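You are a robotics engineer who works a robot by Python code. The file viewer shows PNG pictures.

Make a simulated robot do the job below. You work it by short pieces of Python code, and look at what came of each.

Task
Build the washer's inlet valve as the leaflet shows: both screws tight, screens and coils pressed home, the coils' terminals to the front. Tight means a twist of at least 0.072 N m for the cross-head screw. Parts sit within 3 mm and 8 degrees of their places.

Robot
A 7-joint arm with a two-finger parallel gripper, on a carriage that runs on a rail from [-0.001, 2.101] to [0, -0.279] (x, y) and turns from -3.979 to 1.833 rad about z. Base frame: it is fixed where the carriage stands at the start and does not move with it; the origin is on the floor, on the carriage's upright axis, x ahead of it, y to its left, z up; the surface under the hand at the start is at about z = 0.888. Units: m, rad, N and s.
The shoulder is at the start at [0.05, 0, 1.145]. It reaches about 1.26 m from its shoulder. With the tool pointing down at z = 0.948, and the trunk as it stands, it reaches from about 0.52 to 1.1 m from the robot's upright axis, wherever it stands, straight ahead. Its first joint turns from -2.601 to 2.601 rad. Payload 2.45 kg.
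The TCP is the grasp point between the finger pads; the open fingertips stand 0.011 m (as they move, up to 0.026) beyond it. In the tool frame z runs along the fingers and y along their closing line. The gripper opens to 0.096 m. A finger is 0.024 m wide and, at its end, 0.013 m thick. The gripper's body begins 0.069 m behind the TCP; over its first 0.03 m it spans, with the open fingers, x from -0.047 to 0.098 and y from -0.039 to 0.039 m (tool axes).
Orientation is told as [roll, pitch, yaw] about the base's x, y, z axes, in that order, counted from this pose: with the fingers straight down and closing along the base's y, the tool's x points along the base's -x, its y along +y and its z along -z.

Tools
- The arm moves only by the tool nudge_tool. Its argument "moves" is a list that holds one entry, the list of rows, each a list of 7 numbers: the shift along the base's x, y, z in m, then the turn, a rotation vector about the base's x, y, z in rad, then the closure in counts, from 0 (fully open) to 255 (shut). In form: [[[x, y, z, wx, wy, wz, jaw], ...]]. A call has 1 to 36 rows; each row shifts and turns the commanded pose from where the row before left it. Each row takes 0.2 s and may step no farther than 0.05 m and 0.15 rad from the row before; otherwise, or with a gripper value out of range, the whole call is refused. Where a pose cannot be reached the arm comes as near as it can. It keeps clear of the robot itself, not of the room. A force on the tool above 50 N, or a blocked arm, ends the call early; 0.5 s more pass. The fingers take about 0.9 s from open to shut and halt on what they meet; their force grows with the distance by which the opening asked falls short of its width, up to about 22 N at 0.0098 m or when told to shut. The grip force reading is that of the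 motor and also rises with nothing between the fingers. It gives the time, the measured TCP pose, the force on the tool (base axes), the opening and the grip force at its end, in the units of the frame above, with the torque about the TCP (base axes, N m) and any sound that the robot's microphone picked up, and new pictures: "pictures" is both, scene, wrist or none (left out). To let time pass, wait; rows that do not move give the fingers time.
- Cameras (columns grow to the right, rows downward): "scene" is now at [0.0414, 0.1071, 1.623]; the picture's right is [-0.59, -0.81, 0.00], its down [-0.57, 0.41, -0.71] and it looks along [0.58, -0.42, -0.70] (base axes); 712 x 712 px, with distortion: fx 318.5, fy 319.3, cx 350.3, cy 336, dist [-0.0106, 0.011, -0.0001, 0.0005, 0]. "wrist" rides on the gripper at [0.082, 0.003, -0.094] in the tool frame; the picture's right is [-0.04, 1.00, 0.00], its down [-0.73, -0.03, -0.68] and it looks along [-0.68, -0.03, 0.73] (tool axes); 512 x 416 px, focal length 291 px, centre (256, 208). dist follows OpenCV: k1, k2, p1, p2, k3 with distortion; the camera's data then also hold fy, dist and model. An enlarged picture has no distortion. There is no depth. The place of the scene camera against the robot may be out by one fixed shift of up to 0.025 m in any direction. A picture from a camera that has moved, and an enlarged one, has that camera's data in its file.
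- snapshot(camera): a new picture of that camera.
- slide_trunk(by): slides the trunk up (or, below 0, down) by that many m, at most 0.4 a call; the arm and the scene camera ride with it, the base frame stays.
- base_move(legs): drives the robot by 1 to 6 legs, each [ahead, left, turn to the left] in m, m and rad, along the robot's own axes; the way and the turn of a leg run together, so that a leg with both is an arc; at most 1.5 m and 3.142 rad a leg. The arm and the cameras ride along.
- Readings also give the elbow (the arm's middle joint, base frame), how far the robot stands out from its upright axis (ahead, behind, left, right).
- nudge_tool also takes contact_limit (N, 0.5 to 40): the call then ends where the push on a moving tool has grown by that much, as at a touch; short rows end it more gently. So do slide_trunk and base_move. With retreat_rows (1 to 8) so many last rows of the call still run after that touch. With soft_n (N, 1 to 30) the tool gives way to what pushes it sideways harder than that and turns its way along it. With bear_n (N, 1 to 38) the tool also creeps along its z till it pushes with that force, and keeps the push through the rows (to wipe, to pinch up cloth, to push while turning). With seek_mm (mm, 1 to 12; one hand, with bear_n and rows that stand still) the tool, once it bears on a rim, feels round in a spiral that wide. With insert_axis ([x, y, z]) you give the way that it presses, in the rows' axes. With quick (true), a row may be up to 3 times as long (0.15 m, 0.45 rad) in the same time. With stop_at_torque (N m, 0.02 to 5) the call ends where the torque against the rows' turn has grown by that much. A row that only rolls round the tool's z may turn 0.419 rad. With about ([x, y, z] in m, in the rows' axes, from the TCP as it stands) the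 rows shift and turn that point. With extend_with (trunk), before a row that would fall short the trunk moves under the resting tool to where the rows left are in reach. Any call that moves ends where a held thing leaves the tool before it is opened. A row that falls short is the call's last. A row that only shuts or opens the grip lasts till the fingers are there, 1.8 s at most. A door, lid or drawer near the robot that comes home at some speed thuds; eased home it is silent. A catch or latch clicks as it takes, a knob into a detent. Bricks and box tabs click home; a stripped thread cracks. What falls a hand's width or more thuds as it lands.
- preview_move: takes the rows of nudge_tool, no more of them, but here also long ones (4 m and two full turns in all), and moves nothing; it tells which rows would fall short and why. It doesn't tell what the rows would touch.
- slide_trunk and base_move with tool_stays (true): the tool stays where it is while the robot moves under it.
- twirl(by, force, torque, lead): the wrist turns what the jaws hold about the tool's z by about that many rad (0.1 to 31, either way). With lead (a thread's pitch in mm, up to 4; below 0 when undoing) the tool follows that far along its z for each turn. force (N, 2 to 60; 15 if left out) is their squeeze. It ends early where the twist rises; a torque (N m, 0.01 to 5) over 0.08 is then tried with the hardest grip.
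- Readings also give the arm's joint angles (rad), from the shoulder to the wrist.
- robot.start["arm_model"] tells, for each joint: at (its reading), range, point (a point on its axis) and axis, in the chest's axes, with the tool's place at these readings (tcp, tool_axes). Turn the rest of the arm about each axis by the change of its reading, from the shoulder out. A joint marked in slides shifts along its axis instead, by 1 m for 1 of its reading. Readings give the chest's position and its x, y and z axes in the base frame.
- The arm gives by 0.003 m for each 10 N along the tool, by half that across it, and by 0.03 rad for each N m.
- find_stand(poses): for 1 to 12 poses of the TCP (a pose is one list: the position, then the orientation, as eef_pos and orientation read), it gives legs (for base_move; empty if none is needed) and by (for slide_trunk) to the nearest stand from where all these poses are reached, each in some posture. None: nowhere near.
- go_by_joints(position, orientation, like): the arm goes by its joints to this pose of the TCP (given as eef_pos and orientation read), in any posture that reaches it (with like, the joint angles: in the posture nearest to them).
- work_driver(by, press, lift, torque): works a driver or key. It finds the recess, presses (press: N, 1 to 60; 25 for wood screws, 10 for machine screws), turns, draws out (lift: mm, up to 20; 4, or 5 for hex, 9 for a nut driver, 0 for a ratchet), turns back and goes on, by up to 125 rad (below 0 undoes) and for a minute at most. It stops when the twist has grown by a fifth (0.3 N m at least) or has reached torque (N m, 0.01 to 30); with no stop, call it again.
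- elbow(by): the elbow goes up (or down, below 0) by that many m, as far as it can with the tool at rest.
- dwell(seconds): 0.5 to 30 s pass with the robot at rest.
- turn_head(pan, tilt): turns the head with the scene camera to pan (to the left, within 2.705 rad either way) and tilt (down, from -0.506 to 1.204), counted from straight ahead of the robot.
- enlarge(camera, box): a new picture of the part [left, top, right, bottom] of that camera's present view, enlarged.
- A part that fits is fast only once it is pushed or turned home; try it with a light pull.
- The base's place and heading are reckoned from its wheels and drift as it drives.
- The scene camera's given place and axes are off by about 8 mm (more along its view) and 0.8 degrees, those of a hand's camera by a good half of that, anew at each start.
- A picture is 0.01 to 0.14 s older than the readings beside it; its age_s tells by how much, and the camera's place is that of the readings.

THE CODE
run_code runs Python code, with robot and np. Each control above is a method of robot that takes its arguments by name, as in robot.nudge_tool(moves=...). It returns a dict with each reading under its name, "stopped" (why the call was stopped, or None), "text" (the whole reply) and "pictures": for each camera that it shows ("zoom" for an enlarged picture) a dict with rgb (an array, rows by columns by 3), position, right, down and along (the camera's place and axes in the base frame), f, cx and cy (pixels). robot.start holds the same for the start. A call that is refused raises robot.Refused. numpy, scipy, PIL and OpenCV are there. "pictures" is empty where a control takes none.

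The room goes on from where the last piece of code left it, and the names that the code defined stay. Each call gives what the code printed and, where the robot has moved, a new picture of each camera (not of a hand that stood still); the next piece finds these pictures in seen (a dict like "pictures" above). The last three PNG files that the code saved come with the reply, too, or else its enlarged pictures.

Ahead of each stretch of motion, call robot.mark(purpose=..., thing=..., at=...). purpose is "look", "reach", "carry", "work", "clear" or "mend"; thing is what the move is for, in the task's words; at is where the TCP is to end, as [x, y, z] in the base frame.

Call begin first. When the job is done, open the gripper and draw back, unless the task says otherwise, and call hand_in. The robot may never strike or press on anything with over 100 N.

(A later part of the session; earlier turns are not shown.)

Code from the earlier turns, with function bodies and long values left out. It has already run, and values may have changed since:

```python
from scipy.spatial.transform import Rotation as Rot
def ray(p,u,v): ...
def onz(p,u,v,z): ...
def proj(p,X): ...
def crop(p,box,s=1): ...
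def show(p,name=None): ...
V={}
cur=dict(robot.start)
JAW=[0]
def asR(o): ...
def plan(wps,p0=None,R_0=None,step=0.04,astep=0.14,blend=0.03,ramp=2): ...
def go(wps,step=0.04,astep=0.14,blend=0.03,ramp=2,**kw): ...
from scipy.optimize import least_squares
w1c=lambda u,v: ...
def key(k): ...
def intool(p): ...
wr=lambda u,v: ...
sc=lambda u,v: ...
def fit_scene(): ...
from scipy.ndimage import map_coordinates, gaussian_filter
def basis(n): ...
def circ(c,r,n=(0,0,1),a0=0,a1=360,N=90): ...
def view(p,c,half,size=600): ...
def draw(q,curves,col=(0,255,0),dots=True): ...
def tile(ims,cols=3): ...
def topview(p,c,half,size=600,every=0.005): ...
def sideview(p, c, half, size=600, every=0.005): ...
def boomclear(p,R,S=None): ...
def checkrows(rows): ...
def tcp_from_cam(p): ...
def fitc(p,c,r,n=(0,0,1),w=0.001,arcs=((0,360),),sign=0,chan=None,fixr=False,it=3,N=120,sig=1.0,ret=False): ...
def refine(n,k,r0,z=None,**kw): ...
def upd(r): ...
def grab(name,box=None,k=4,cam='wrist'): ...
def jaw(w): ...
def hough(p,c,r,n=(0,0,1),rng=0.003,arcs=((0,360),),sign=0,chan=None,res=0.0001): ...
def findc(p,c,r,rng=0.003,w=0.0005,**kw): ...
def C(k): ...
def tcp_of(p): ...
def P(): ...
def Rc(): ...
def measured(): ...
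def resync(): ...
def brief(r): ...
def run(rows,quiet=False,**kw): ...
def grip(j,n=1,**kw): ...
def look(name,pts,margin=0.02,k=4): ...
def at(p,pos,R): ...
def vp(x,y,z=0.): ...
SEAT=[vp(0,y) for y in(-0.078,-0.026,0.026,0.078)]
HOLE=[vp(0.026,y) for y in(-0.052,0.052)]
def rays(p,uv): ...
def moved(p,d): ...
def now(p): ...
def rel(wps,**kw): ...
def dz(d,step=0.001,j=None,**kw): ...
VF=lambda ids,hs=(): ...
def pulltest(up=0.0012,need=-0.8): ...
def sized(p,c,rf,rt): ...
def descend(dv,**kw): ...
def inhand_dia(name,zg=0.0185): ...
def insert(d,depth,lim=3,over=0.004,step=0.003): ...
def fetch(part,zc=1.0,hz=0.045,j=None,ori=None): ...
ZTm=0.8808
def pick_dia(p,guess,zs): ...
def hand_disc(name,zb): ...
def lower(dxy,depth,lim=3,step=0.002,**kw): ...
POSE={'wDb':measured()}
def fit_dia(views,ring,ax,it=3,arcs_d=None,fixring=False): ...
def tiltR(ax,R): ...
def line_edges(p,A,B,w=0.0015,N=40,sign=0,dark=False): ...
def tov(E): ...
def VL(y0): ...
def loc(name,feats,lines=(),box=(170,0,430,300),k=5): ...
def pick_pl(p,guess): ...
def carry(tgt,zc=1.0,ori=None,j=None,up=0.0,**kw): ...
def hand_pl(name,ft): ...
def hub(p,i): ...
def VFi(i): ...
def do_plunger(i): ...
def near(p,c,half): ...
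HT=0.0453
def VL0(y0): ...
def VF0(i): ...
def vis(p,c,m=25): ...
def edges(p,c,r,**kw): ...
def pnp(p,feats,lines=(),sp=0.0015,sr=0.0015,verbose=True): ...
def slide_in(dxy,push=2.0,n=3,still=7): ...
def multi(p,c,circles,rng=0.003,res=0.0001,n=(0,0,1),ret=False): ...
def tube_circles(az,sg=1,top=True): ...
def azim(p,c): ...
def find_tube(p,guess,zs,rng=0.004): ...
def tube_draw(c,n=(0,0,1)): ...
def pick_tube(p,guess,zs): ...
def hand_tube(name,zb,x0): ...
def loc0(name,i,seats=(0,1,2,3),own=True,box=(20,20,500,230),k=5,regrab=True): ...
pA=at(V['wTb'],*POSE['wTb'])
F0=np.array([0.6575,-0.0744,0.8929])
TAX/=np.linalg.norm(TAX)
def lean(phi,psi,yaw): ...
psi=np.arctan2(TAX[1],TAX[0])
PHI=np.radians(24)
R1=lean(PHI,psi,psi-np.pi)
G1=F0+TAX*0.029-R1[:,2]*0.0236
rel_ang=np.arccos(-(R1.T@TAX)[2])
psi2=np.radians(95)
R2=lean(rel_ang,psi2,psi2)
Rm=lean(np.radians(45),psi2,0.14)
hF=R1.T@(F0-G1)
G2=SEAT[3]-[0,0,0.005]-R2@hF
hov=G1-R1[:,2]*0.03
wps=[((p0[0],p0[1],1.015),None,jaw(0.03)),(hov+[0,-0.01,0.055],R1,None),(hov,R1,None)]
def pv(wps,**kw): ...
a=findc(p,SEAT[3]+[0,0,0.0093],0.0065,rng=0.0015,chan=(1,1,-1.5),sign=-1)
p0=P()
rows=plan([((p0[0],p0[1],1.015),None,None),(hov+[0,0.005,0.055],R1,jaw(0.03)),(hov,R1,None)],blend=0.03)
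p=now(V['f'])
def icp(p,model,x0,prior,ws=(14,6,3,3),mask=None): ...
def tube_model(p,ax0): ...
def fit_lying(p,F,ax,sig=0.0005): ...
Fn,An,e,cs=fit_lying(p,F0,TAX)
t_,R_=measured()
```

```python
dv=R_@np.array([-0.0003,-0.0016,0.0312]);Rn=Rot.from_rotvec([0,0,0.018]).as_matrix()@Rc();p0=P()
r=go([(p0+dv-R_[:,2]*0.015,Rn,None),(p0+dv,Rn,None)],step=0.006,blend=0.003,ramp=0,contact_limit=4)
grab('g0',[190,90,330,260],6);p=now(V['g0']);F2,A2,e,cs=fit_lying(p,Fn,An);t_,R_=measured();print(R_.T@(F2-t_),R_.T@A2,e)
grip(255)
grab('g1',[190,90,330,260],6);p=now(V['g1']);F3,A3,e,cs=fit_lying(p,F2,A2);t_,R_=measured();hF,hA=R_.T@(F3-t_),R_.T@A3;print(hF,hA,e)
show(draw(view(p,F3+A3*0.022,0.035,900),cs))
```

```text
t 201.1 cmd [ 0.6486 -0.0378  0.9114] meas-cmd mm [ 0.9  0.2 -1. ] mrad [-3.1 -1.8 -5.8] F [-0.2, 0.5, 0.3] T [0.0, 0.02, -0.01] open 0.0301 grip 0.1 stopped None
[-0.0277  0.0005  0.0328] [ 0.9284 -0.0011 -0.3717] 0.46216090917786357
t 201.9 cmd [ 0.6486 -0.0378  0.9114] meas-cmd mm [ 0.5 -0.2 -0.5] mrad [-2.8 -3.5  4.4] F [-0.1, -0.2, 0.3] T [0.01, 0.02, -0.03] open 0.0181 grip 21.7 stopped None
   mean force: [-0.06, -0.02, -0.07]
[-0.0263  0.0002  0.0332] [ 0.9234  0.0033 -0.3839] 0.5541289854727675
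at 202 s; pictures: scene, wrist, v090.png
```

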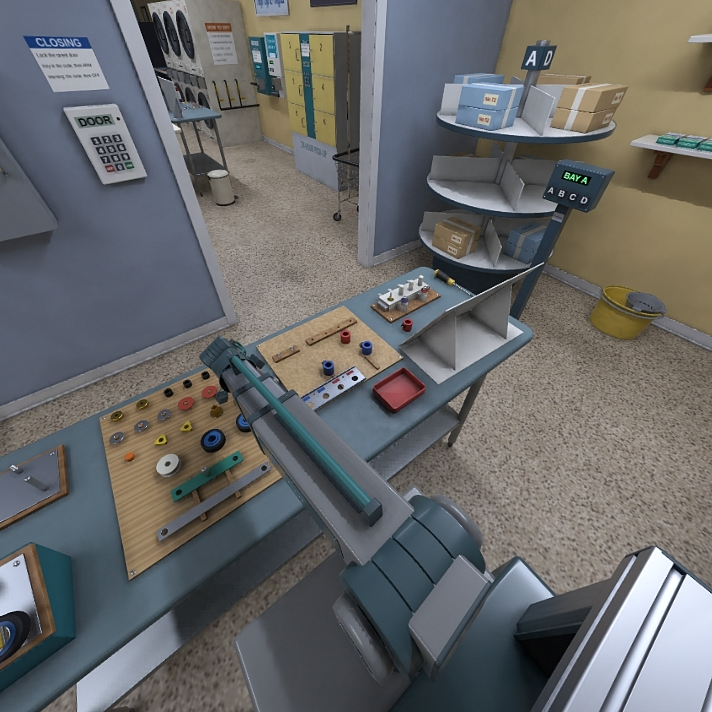

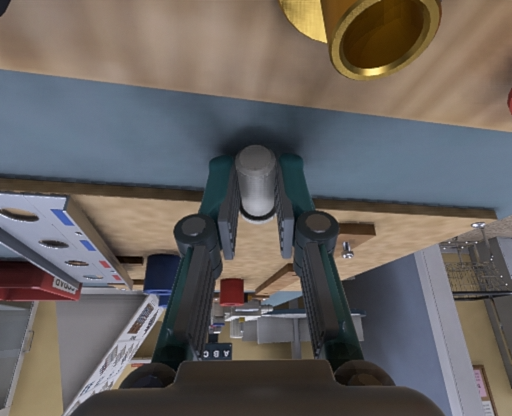

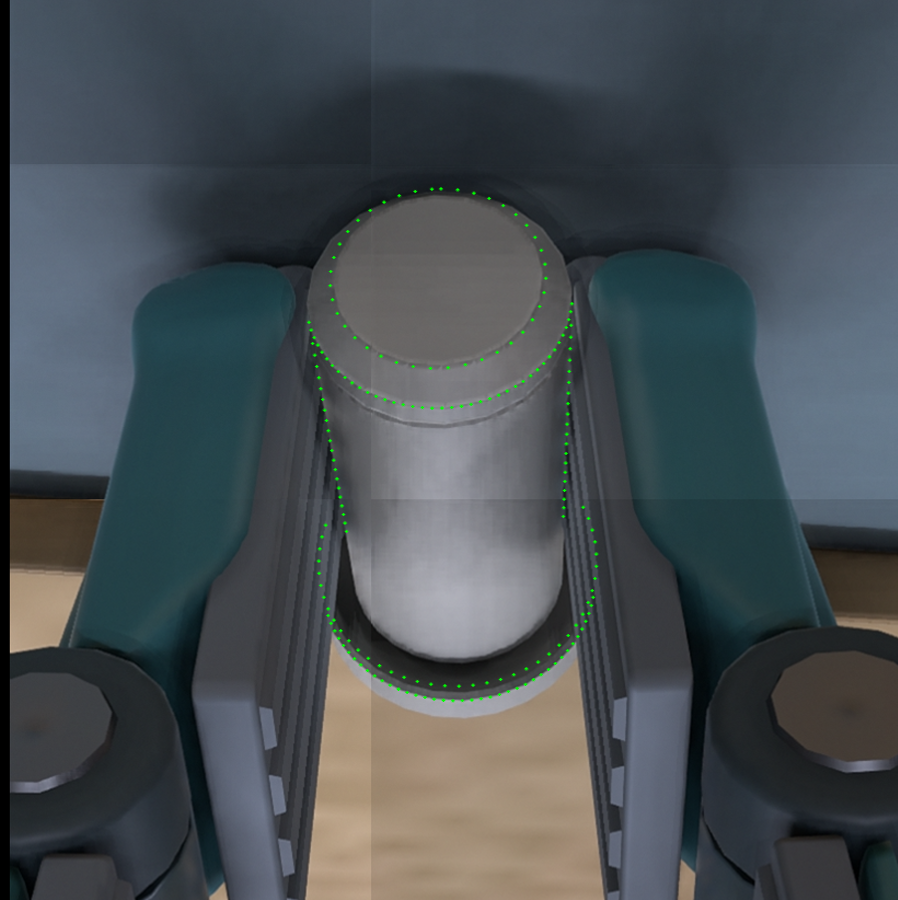

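```python
def tube_model(p,ax0,fl=50,side=(0.012,0.04)):
    a0,b0,n0=basis(ax0)
    def frame(x): n=n0+x[3]*a0+x[4]*b0;return x[:3],n/np.linalg.norm(n)
    def model(x,xr=None):
        F,n=frame(x)
        v=p['position']-(F+n*0.02);u=v-n*(v@n);u/=np.linalg.norm(u);w=np.cross(n,u)
        ring=lambda s,r,a,b:F+n*s+r*(np.outer(np.cos(np.radians(np.linspace(a,b,40))),u)+np.outer(np.sin(np.radians(np.linspace(a,b,40))),w))
        out=[ring(HT,0.0072,-180,175),ring(HT-0.002,0.009,-80,80),ring(0.0036,0.012,-fl,fl),ring(0.0004,0.012,-fl,fl)]
        if side:
            for sg in(-1,1):
                c=0.009/np.linalg.norm(v-n*(v@n));out.append(np.linspace(F+n*side[0],F+n*side[1],20)+0.009*(u*c+sg*w*np.sqrt(1-c*c)))
        return out
    return model,frame
def score(p,cs):
    im=np.log(p['rgb'].astype(np.float32).mean(2)+10);g=np.hypot(gaussian_filter(im,1,order=(0,1)),gaussian_filter(im,1,order=(1,0)))
    U=np.vstack([proj(p,c) for c in cs]);return np.sqrt(map_coordinates(g,[U[:,1],U[:,0]],order=1)).mean()
def fit_held(name,hF,hA,sg=(0.001,0.001,0.001,0.015)):
    pt=intool(V[name]);m,fr=tube_model(pt,hA,side=None);best=None
    def prior(x): return np.r_[(x[:3]-hF)/np.array(sg[:3]),x[3:]/sg[3]]
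    for dx in(-0.001,0,0.001):
        for dz_ in(-0.0015,0,0.0015):
            x,e=icp(pt,m,np.r_[hF+[dx,0,dz_],0,0],prior,ws=(8,4,3));s_=score(pt,m(x))
            if best is None or s_>best[0]: best=(s_,x,e)
    return (*fr(best[1]),best[2],m(best[1]),pt)
hF,hA,e,cs,pt=fit_held('g1',np.array([-0.0277,0.0004,0.0325]),np.array([0.938,0,-0.347]));print(hF,hA,e)
print(fit_held('g0',np.array([-0.0277,0.0004,0.0325]),np.array([0.938,0,-0.347]))[:3])
show(draw(view(pt,hF+hA*0.022,0.03,900),cs))
```

```text
[-0.0282  0.0003  0.0328] [ 0.9389  0.0002 -0.3442] 0.576458203652448
(array([-0.0291,  0.0005,  0.0339]), array([ 0.944 , -0.0029, -0.3299]), np.float64(0.4826967476732684))
at 202 s; pictures: v091.png
```

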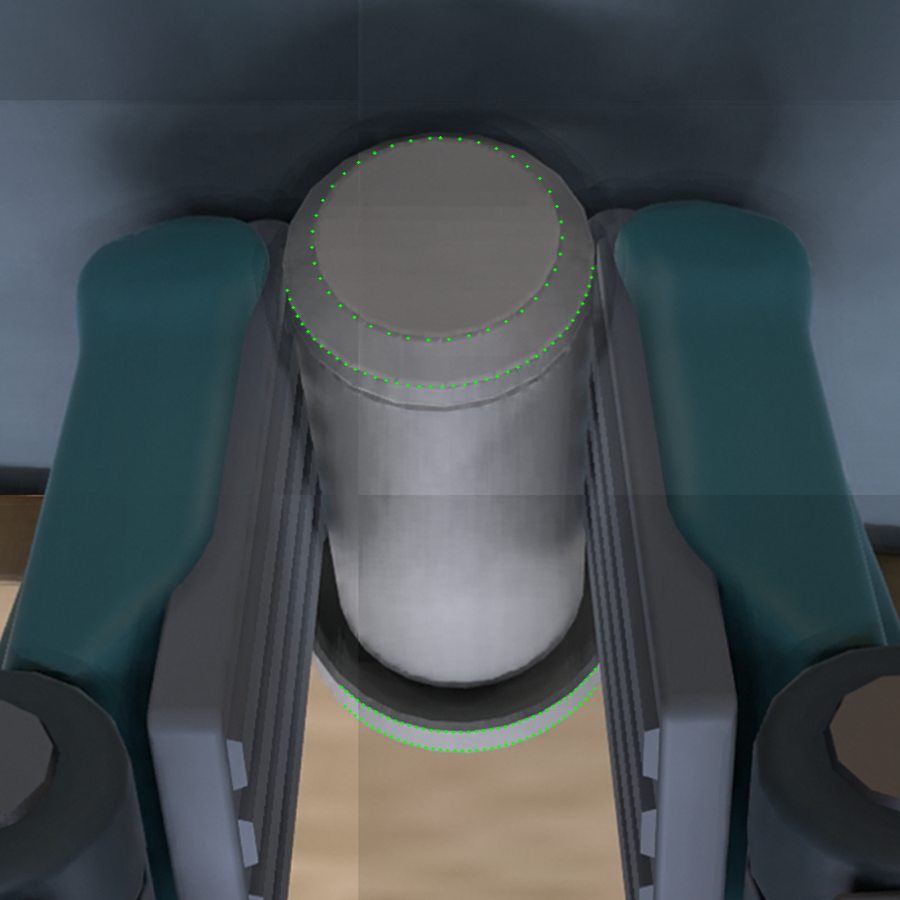

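```python
hA=np.array([0.939,0,-0.344]);hA/=np.linalg.norm(hA);hF=np.array([-0.0283,0.0003,0.033])
R2=lean(np.arccos(-hA[2]),psi2,psi2);print(R2@hA)
G2=SEAT[3]-[0,0,0.005]-R2@hF;H2=G2+[0,0.0025,0.005+0.0291+0.010]
robot.mark(purpose='carry',thing='guide tube',at=list(G2))
p0=P();rows=plan([(p0+[0,0.005,0.09],None,None),((0.68,-0.28,1.04),Rm,None),(H2+[0,0.02,0.03],R2,None),(H2,R2,None)],blend=0.035)
print(len(rows),checkrows(rows),robot.preview_move(moves=[rows[:36]])['text'])
r=run(rows);print(cur['joint angles'])
grab('h',[100,0,420,330],5);p=now(V['h']);t_,R_=tcp_of(p)
show(draw(p,tube_draw(t_+R_@hF,R_@hA)+[circ(SEAT[i],0.01255,N=36) for i in range(4)]+[circ(h_,0.0026,N=12) for h_ in HOLE]))
```

```text
[ 0. -0.  1.]
28 (np.float64(0.16983165365764782), np.float64(0.7576615874688407)) every row is in reach
t 208.0 cmd [ 0.7194 -0.568   1.0014] meas-cmd mm [ 0.6 -1.1 -0.1] mrad [-1.3 -1.8 -6.1] F [0.5, -0.1, -0.4] T [0.02, 0.01, 0.01] open 0.0181 grip 21.7 stopped None
[0.51, 1.403, 0.15, 0.15, -1.26, -0.958, -1.606]
at 208 s; pictures: scene, wrist, v092.png
```

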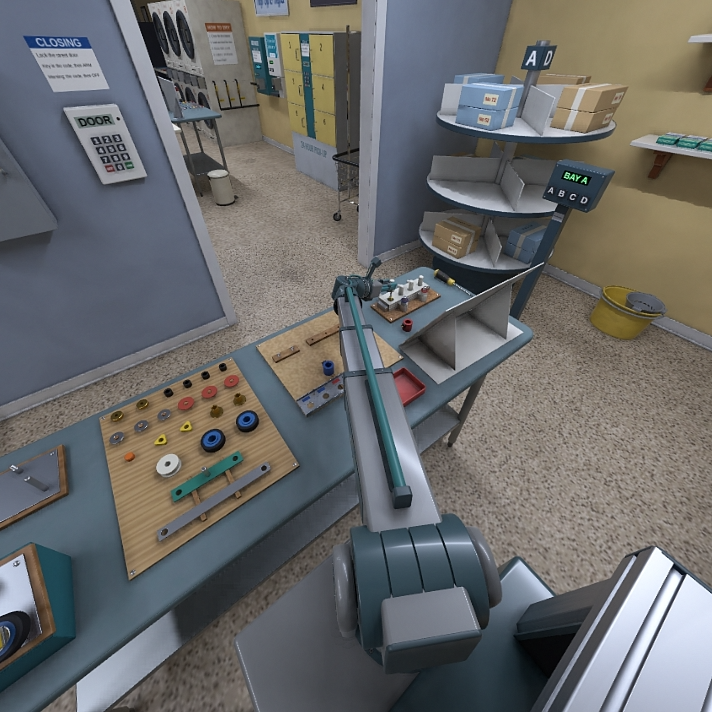

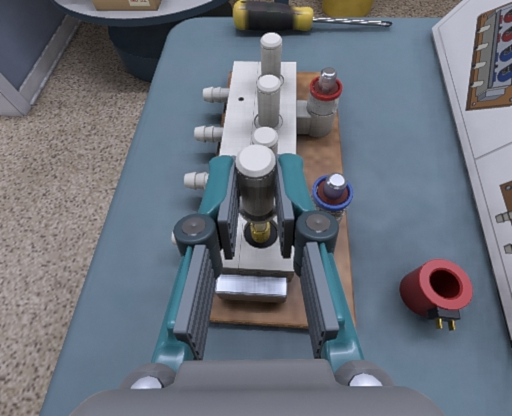

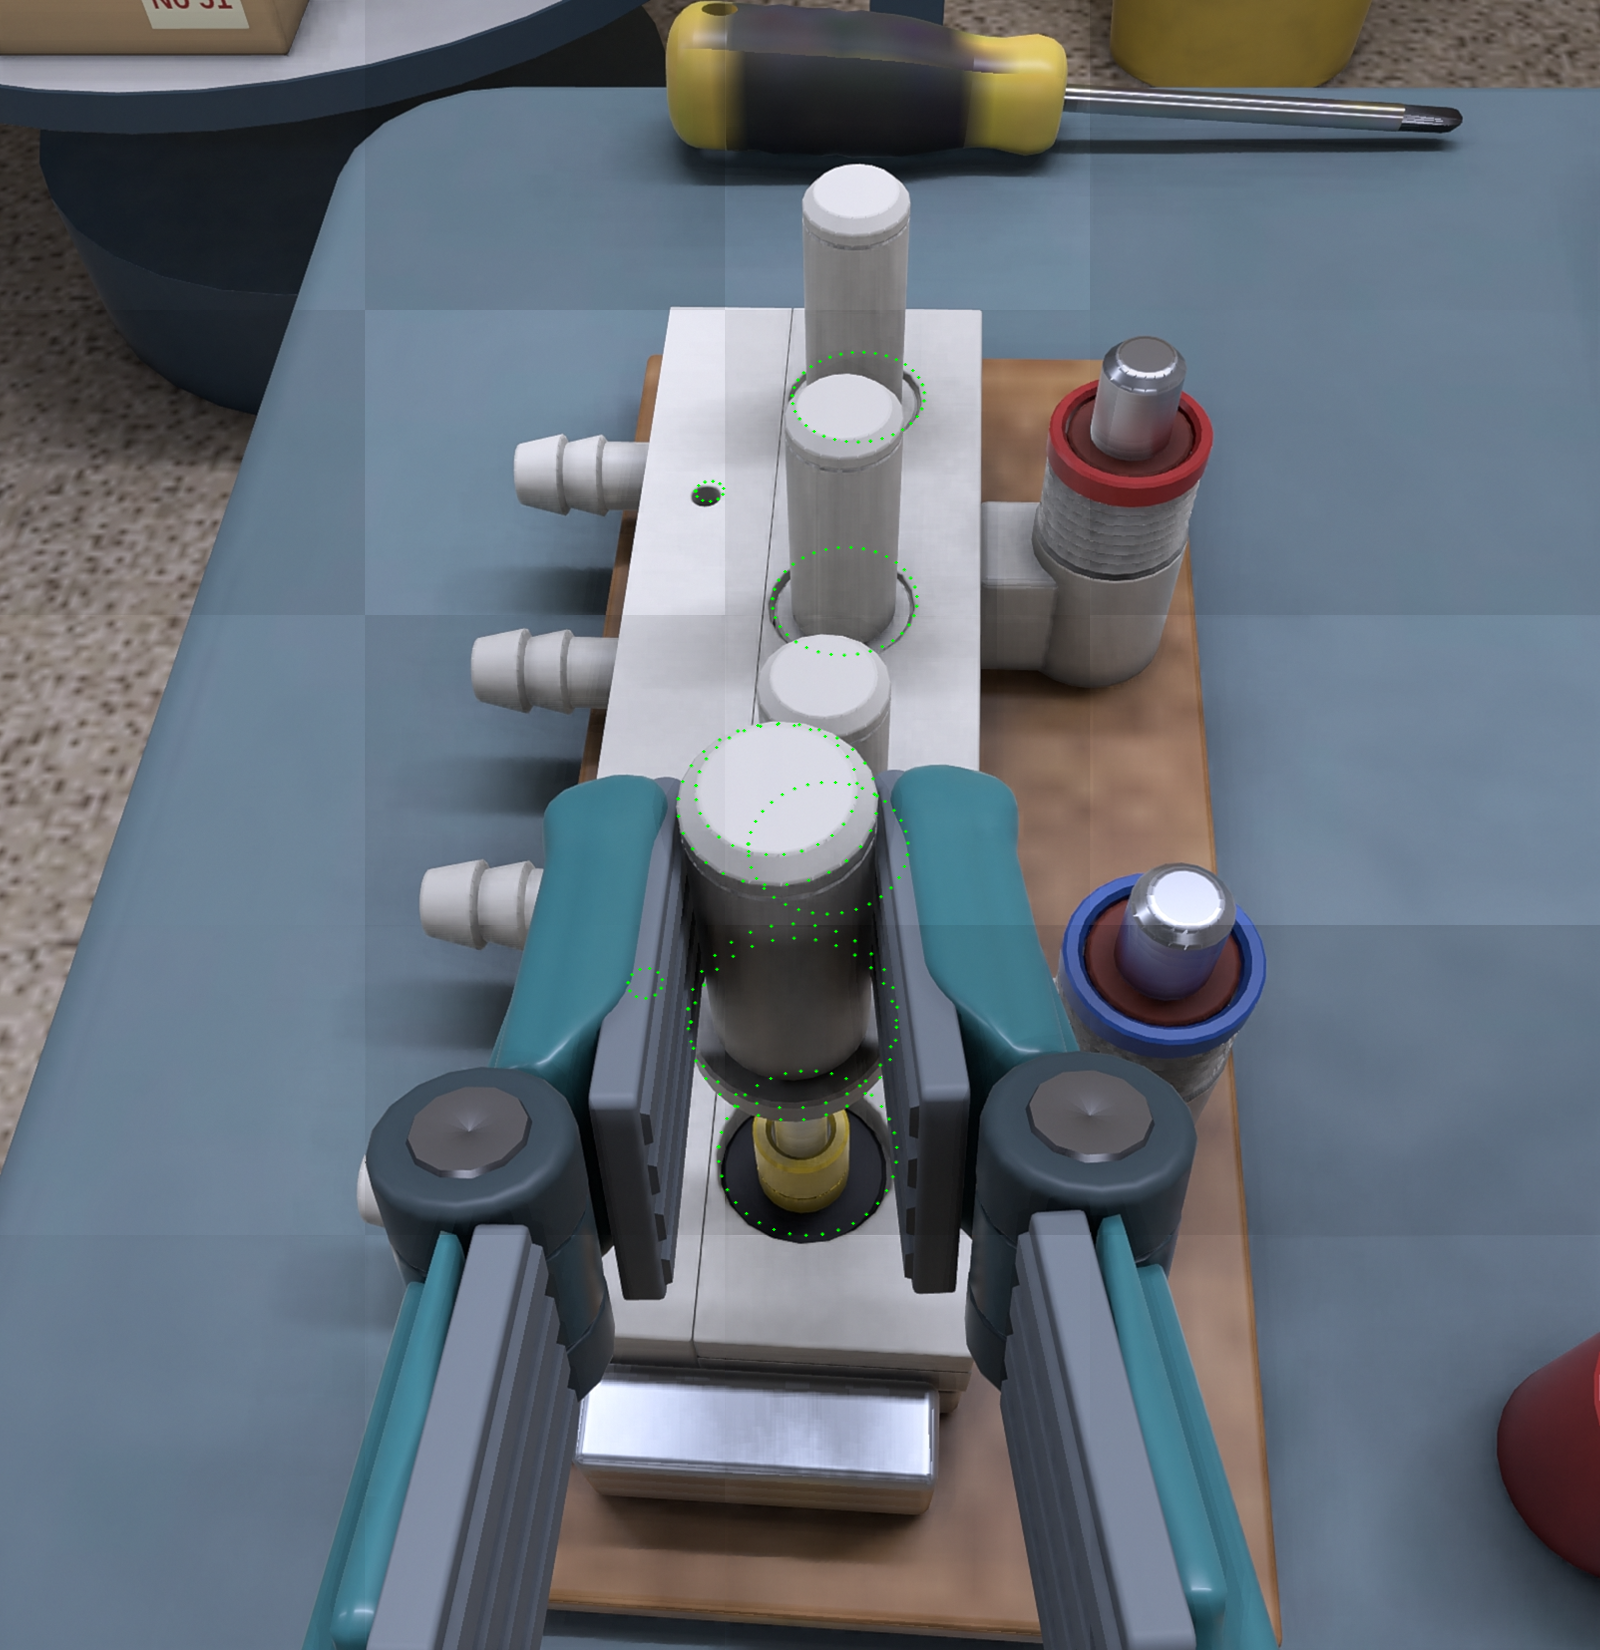

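```python
def loc4(name,own=True,regrab=True):
    if regrab: grab(name,[100,0,420,330],5)
    p=now(V[name]);F=[(HOLE[0],0.00264,{'sign':1})]
    if own: F.append((SEAT[3],0.01255,{'arcs':near(p,SEAT[3],55),'sign':1}))
    L=[(vp(-0.0238,-0.1),vp(-0.0238,-0.005),{'w':0.0025}),(vp(0.038,-0.1),vp(0.038,-0.01),{'w':0.0025}),(vp(0.0135,-0.1),vp(0.0135,-0.02),{'dark':True,'w':0.0025}),
       (vp(0.015,-0.105),vp(0.037,-0.105),{'w':0.003}),(vp(-0.012,0.105),vp(0.012,0.105),{'w':0.0025}),(vp(0.0135,0.088),vp(0.0135,0.104),{'dark':True,'w':0.0025})]
    p=pnp(p,F,L,sp=0.002,sr=0.002);t_,R_=tcp_of(p);return p,t_,R_
p,t_,R_=loc4('h',regrab=False);V['wDR']=V['h'];pDR=p
hF2,hA2,e,cs,pt=fit_held('h',hF,hA);print(hF2,hA2,e,'tube axis',R_@hA2)
T4=SEAT[3]+[0.0004,-0.0001,0];d=T4-(t_+R_@hF);print(d*1e3,(T4-(t_+R_@hF2))*1e3)
assert np.linalg.norm(d[:2])<0.005
r=rel([([d[0],d[1],-0.007],),([d[0],d[1],d[2]+0.013],)],step=0.006,blend=0.002,ramp=0,contact_limit=4)
p,t2,R_=loc4('h2');d=T4-(t2+R_@hF);print('left',d*1e3)
show(draw(view(p,SEAT[3]+[0,0,0.015],0.03,900),[circ(t2+R_@hF+[0,0,0.0004],0.012,N=36),circ(SEAT[3],0.01255,N=36)]))
```

```text
pnp [ 0.19 -0.9  -0.2  -1.29  0.27 -3.27] sd [0.35 0.12 0.31 0.99 1.88 0.29] rms [0.03 0.05 0.08 0.03 0.01 0.06 0.04 0.01] 2 6
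[-0.028   0.0002  0.0326] [ 0.9382  0.002  -0.346 ] 0.48448323650073477 tube axis [-0.0037  0.0046  1.    ]
[ -0.0054  -0.2817 -38.8888] [ -0.0513  -0.5713 -39.3317]
t 209.5 cmd [ 0.7194 -0.5683  0.9755] meas-cmd mm [ 0.9 -0.3  0.3] mrad [-0.5 -2.3 -7.3] F [-0.7, 0.6, 1.0] T [0.03, 0.0, 0.02] open 0.0181 grip 21.8 stopped None
  pnp [ 0.49 -2.35 -0.75 -0.7   0.13 -2.66] sd [0.29 0.08 0.26 0.84 1.79 0.3 ] rms [0.03 0.05 0.08 0.04 0.02 0.06 0.04 0.02] 2 6
left [ -0.6648   0.4646 -12.8155]
at 210 s; pictures: scene, wrist, v093.png
```

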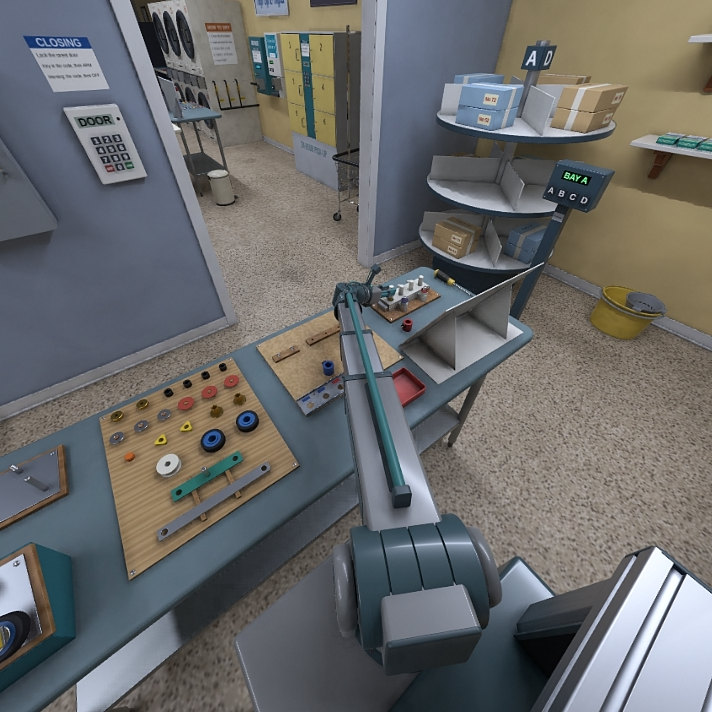

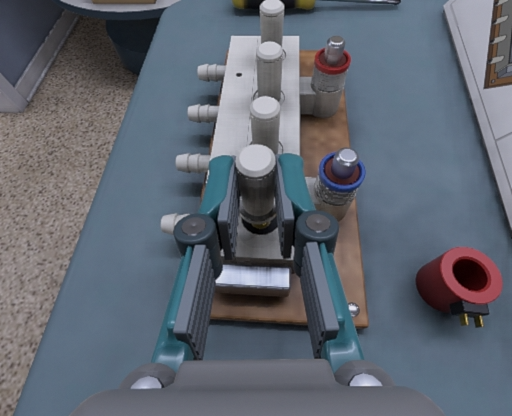

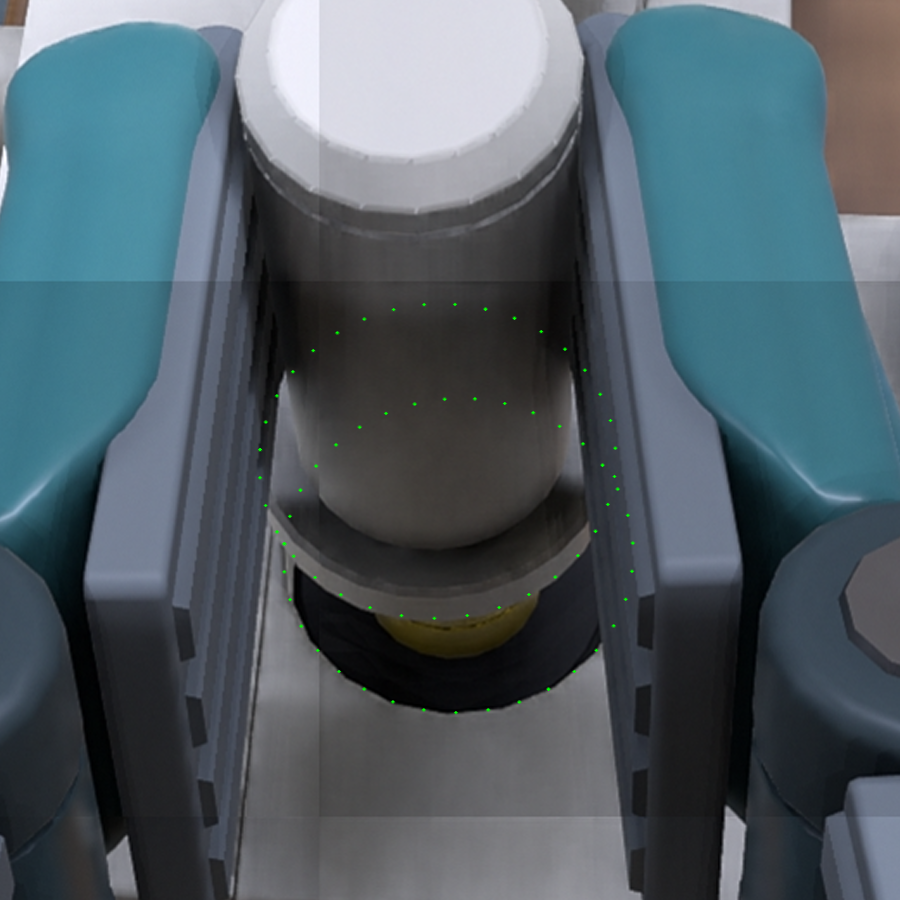

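```python
r=lower([-0.0006,0.0003],0.011,step=0.0022,lim=4)
p,t2,R_=loc4('h2');d=SEAT[3]-(t2+R_@hF);print('left',d*1e3)
show(draw(view(p,SEAT[3]+[0,0,0.01],0.03,900),[circ(t2+R_@hF+[0,0,0.0004],0.012,N=36),circ(SEAT[3],0.01255,N=36)]))
```

```text
t 211.1 cmd [ 0.7194 -0.5686  0.9701] meas-cmd mm [0. 0. 0.] mrad [0. 0. 0.] F [0.1, -0.3, -0.6] T [0.01, -0.04, -0.01] open 0.0181 grip 22.4 stopped stopped in row 5: the force on the tool changed by as much as was asked; the commanded pose now lies on the row's line, as far along as the tool got
   stopped in row 5: the force on the tool changed by as much as was asked; the commanded pose now lies on the row's line, as far along as the tool got
  pnp [ 0.13 -1.67  0.02 -1.51  0.16 -2.06] sd [0.28 0.08 0.27 0.86 1.79 0.4 ] rms [0.03 0.05 0.07 0.04 0.01 0.05 0.04] 2 5
left [ 0.0443  0.1052 -7.9945]
at 211 s; pictures: scene, wrist, v094.png
```

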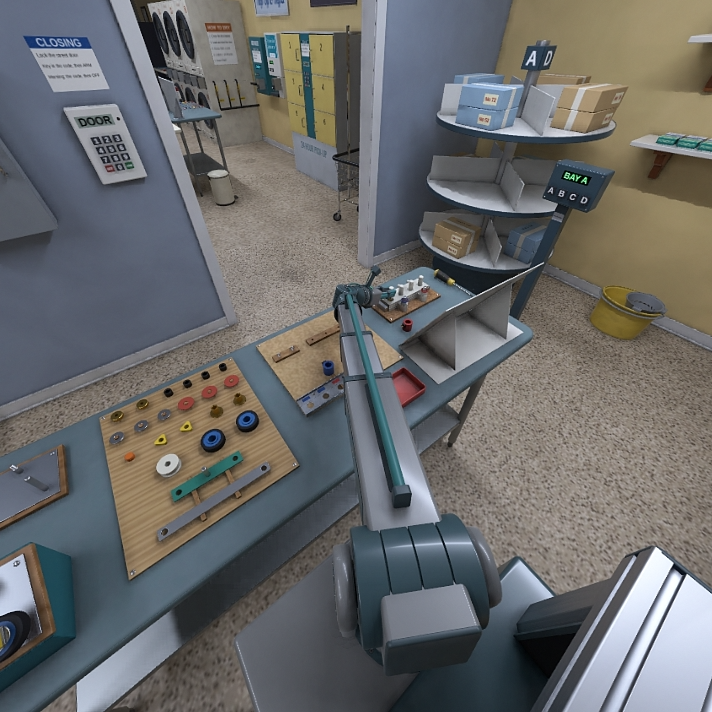

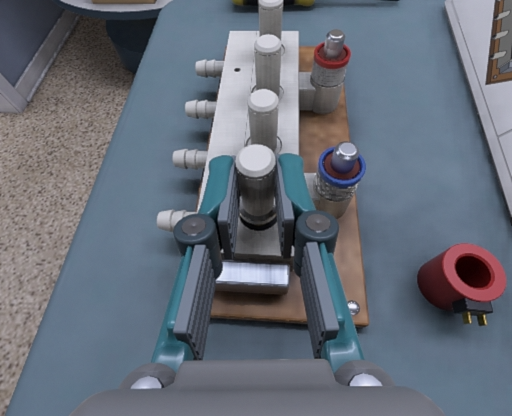

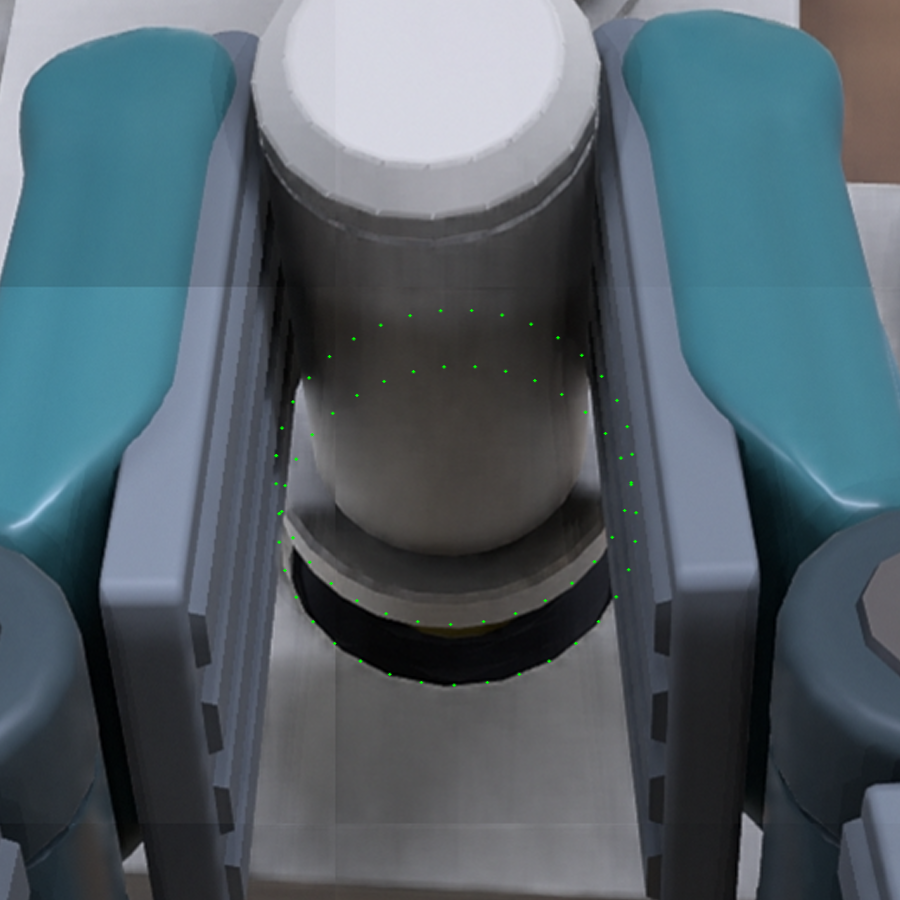

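```python
r=lower([0.0004,0.0],0.017,step=0.0022,lim=6)
p,t2,R_=loc4('h2',own=False);d=SEAT[3]-(t2+R_@hF);print('left',d*1e3)
show(draw(view(p,SEAT[3]+[0,0,0.01],0.03,900),[circ(t2+R_@hF+[0,0,0.0004],0.012,N=36),circ(SEAT[3],0.01255,N=36)]))
```

```text
t 213.1 cmd [ 0.7186 -0.5675  0.9618] meas-cmd mm [0. 0. 0.] mrad [0. 0. 0.] F [0.3, 0.8, 0.9] T [0.01, 0.0, -0.01] open 0.0181 grip 22.0 stopped stopped in row 7: the force on the tool changed by as much as was asked; the commanded pose now lies on the row's line, as far along as the tool got
   stopped in row 7: the force on the tool changed by as much as was asked; the commanded pose now lies on the row's line, as far along as the tool got
  pnp [ 1.57 -2.08 -0.23 -0.12  0.66 -3.21] sd [0.43 0.08 0.26 0.8  2.22 1.17] rms [0.04 0.06 0.03 0.02 0.08 0.05] 1 5
left [-0.5103 -0.7558  0.7498]
at 213 s; pictures: scene, wrist, v095.png
```

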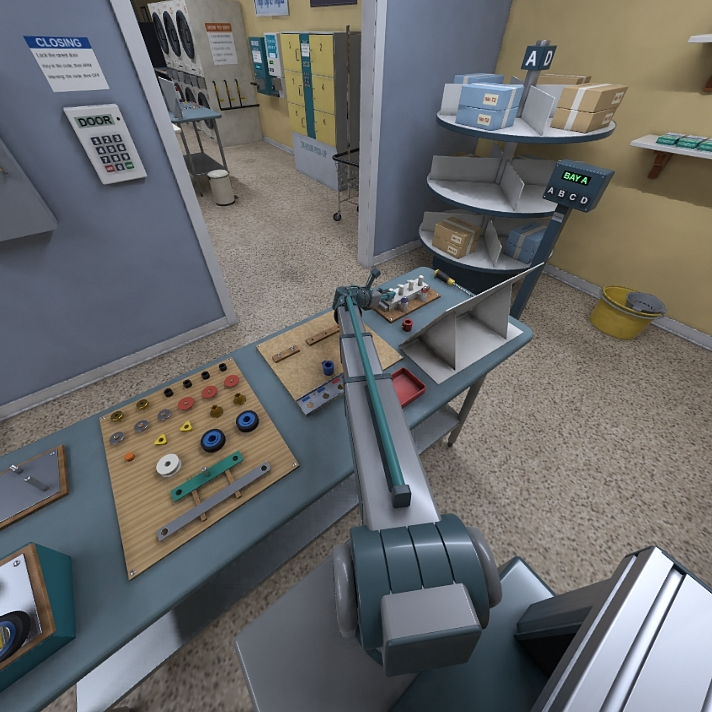

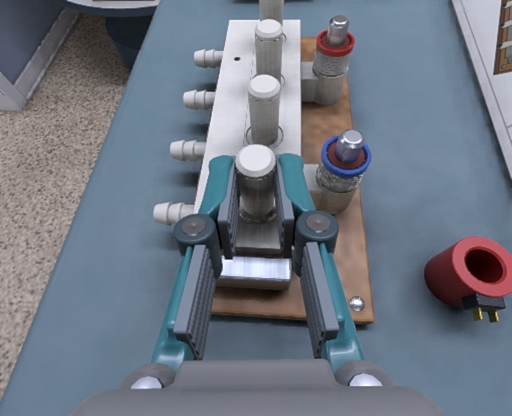

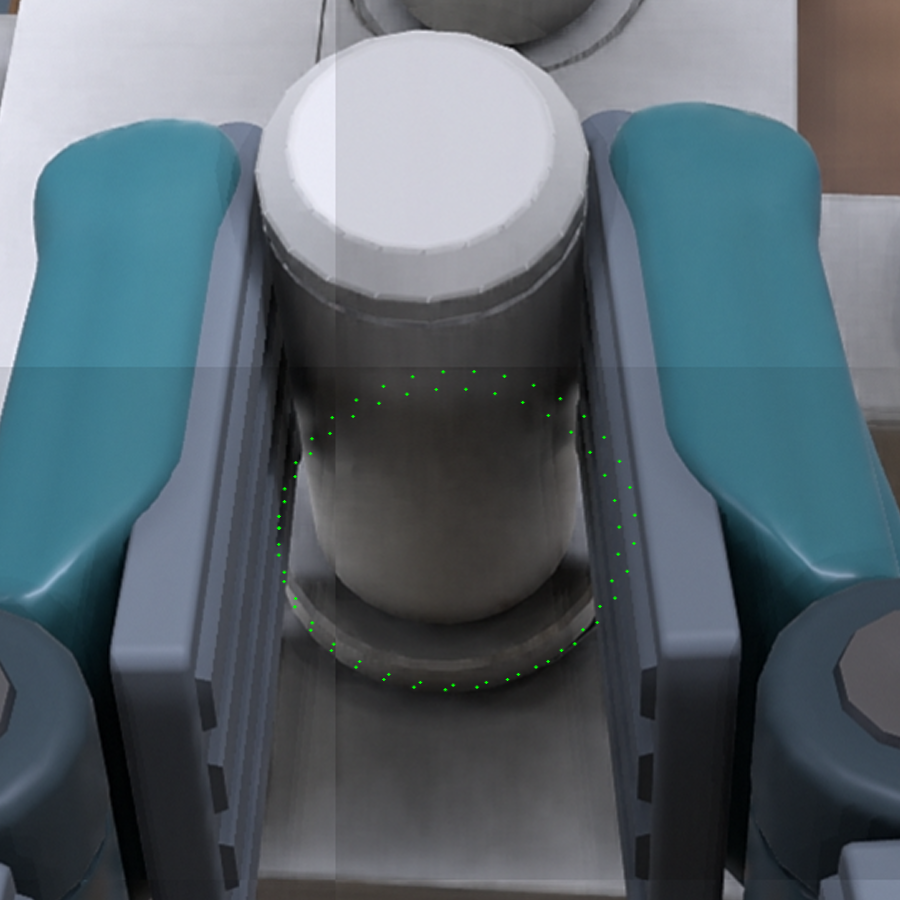

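```python
r=run([[-0.0005,-0.0007,0.0004,0,0,0,255],[0,0,0,0,0,0,255]]+[[0,0,-0.002,0,0,0,255]]*5,contact_limit=5)
p,t2,R_=loc4('h2',own=False);d=SEAT[3]-(t2+R_@hF);print('left',d*1e3)
show(draw(view(p,SEAT[3]+[0,0,0.01],0.03,900),[circ(SEAT[3],0.01255,N=36)]))
```

```text
t 215.1 cmd [ 0.7194 -0.5685  0.9566] meas-cmd mm [0. 0. 0.] mrad [0. 0. 0.] F [0.3, 0.0, 0.5] T [-0.05, -0.02, -0.04] open 0.0181 grip 21.8 stopped stopped in row 7: the force on the tool changed by as much as was asked; the commanded pose now lies on the row's line, as far along as the tool got
   stopped in row 7: the force on the tool changed by as much as was asked; the commanded pose now lies on the row's line, as far along as the tool got
  pnp [-1.24 -1.81 -0.03 -0.12 -0.19  3.97] sd [0.27 0.08 0.26 0.78 1.8  0.5 ] rms [0.04 0.22 0.18 0.12 0.04 0.04 0.09] 1 6
left [ 0.7946 -0.1467  5.6895]
at 215 s; pictures: scene, wrist, v096.png
```

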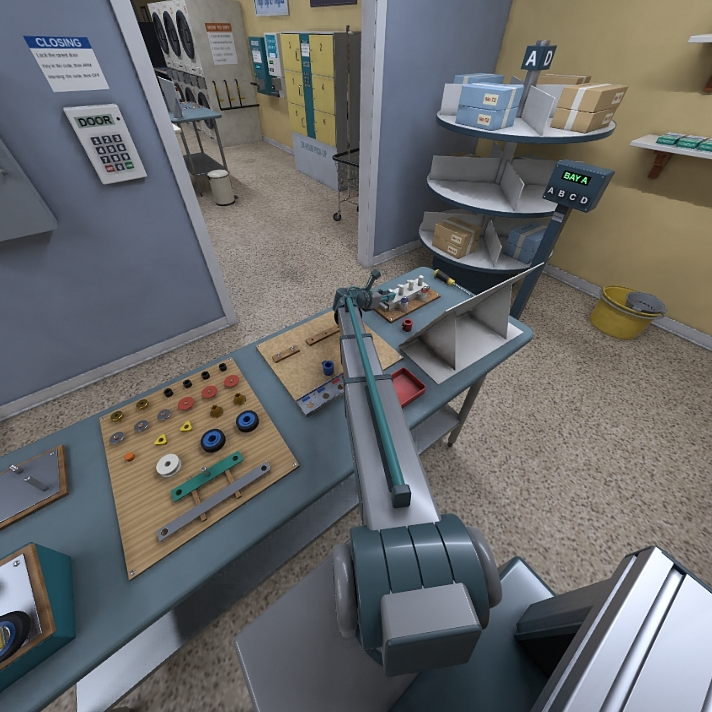

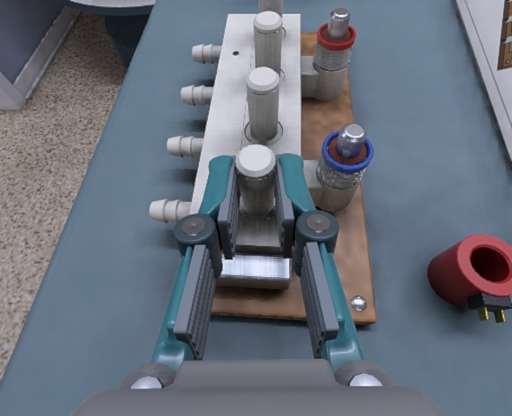

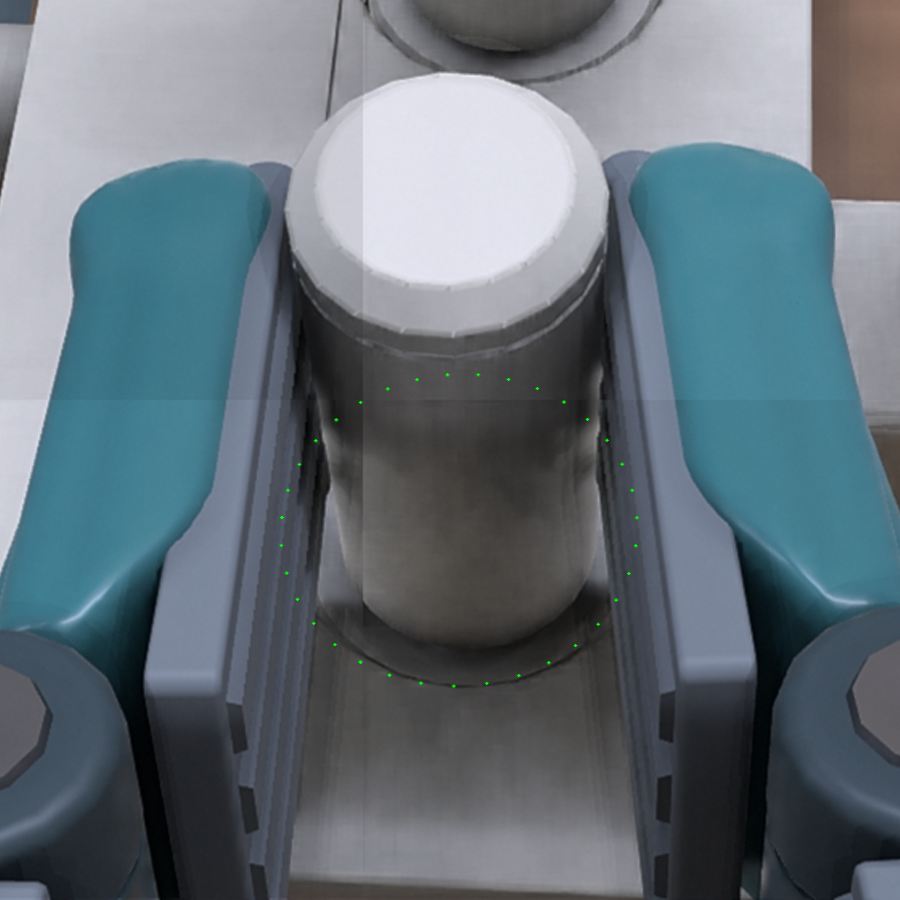

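```python
robot.mark(purpose='clear',thing='guide tube',at=list(P()+[0,0.03,0.05]))
grip(jaw(0.028),quiet=True)
grab('wT4',[100,0,420,330],5);POSE['wT4']=measured()
PC=np.array([0.5245,-0.1885,0.896]);YP=np.pi/2
RP=Rot.from_rotvec([-0.057,0,0]).as_matrix()@asR(YP-0.024)
robot.mark(purpose='reach',thing='retaining plate',at=[PC[0],PC[1],0.919])
p0=P();rows=plan([(p0+[0,0.035,0.04],None,None),((0.66,-0.42,1.04),lean(np.radians(45),psi2,psi2),jaw(0.05)),((PC[0],PC[1],1.01),RP,jaw(0.078)),((PC[0],PC[1],0.965),RP,None)],blend=0.03)
print(len(rows),checkrows(rows),robot.preview_move(moves=[rows[:36]])['text'])
r=run(rows)
grab('f',[100,0,420,330],5);p=now(V['f']);show(p)
grab('s7',[360,260,450,330],6,cam='scene');show(crop(V['s7'],[0,0,540,420],2))
```

```text
15 (np.float64(0.1677103484654939), np.float64(0.7612279630934766)) every row is in reach
t 219.4 cmd [ 0.5245 -0.1885  0.965 ] meas-cmd mm [-0.1 -0.7 -1.4] mrad [-0.  -2.8  3. ] F [-0.6, -0.3, -0.7] T [-0.04, 0.01, 0.0] open 0.0778 grip 0.1 stopped None
at 219 s; pictures: scene, wrist, v097.png, v098.png
```

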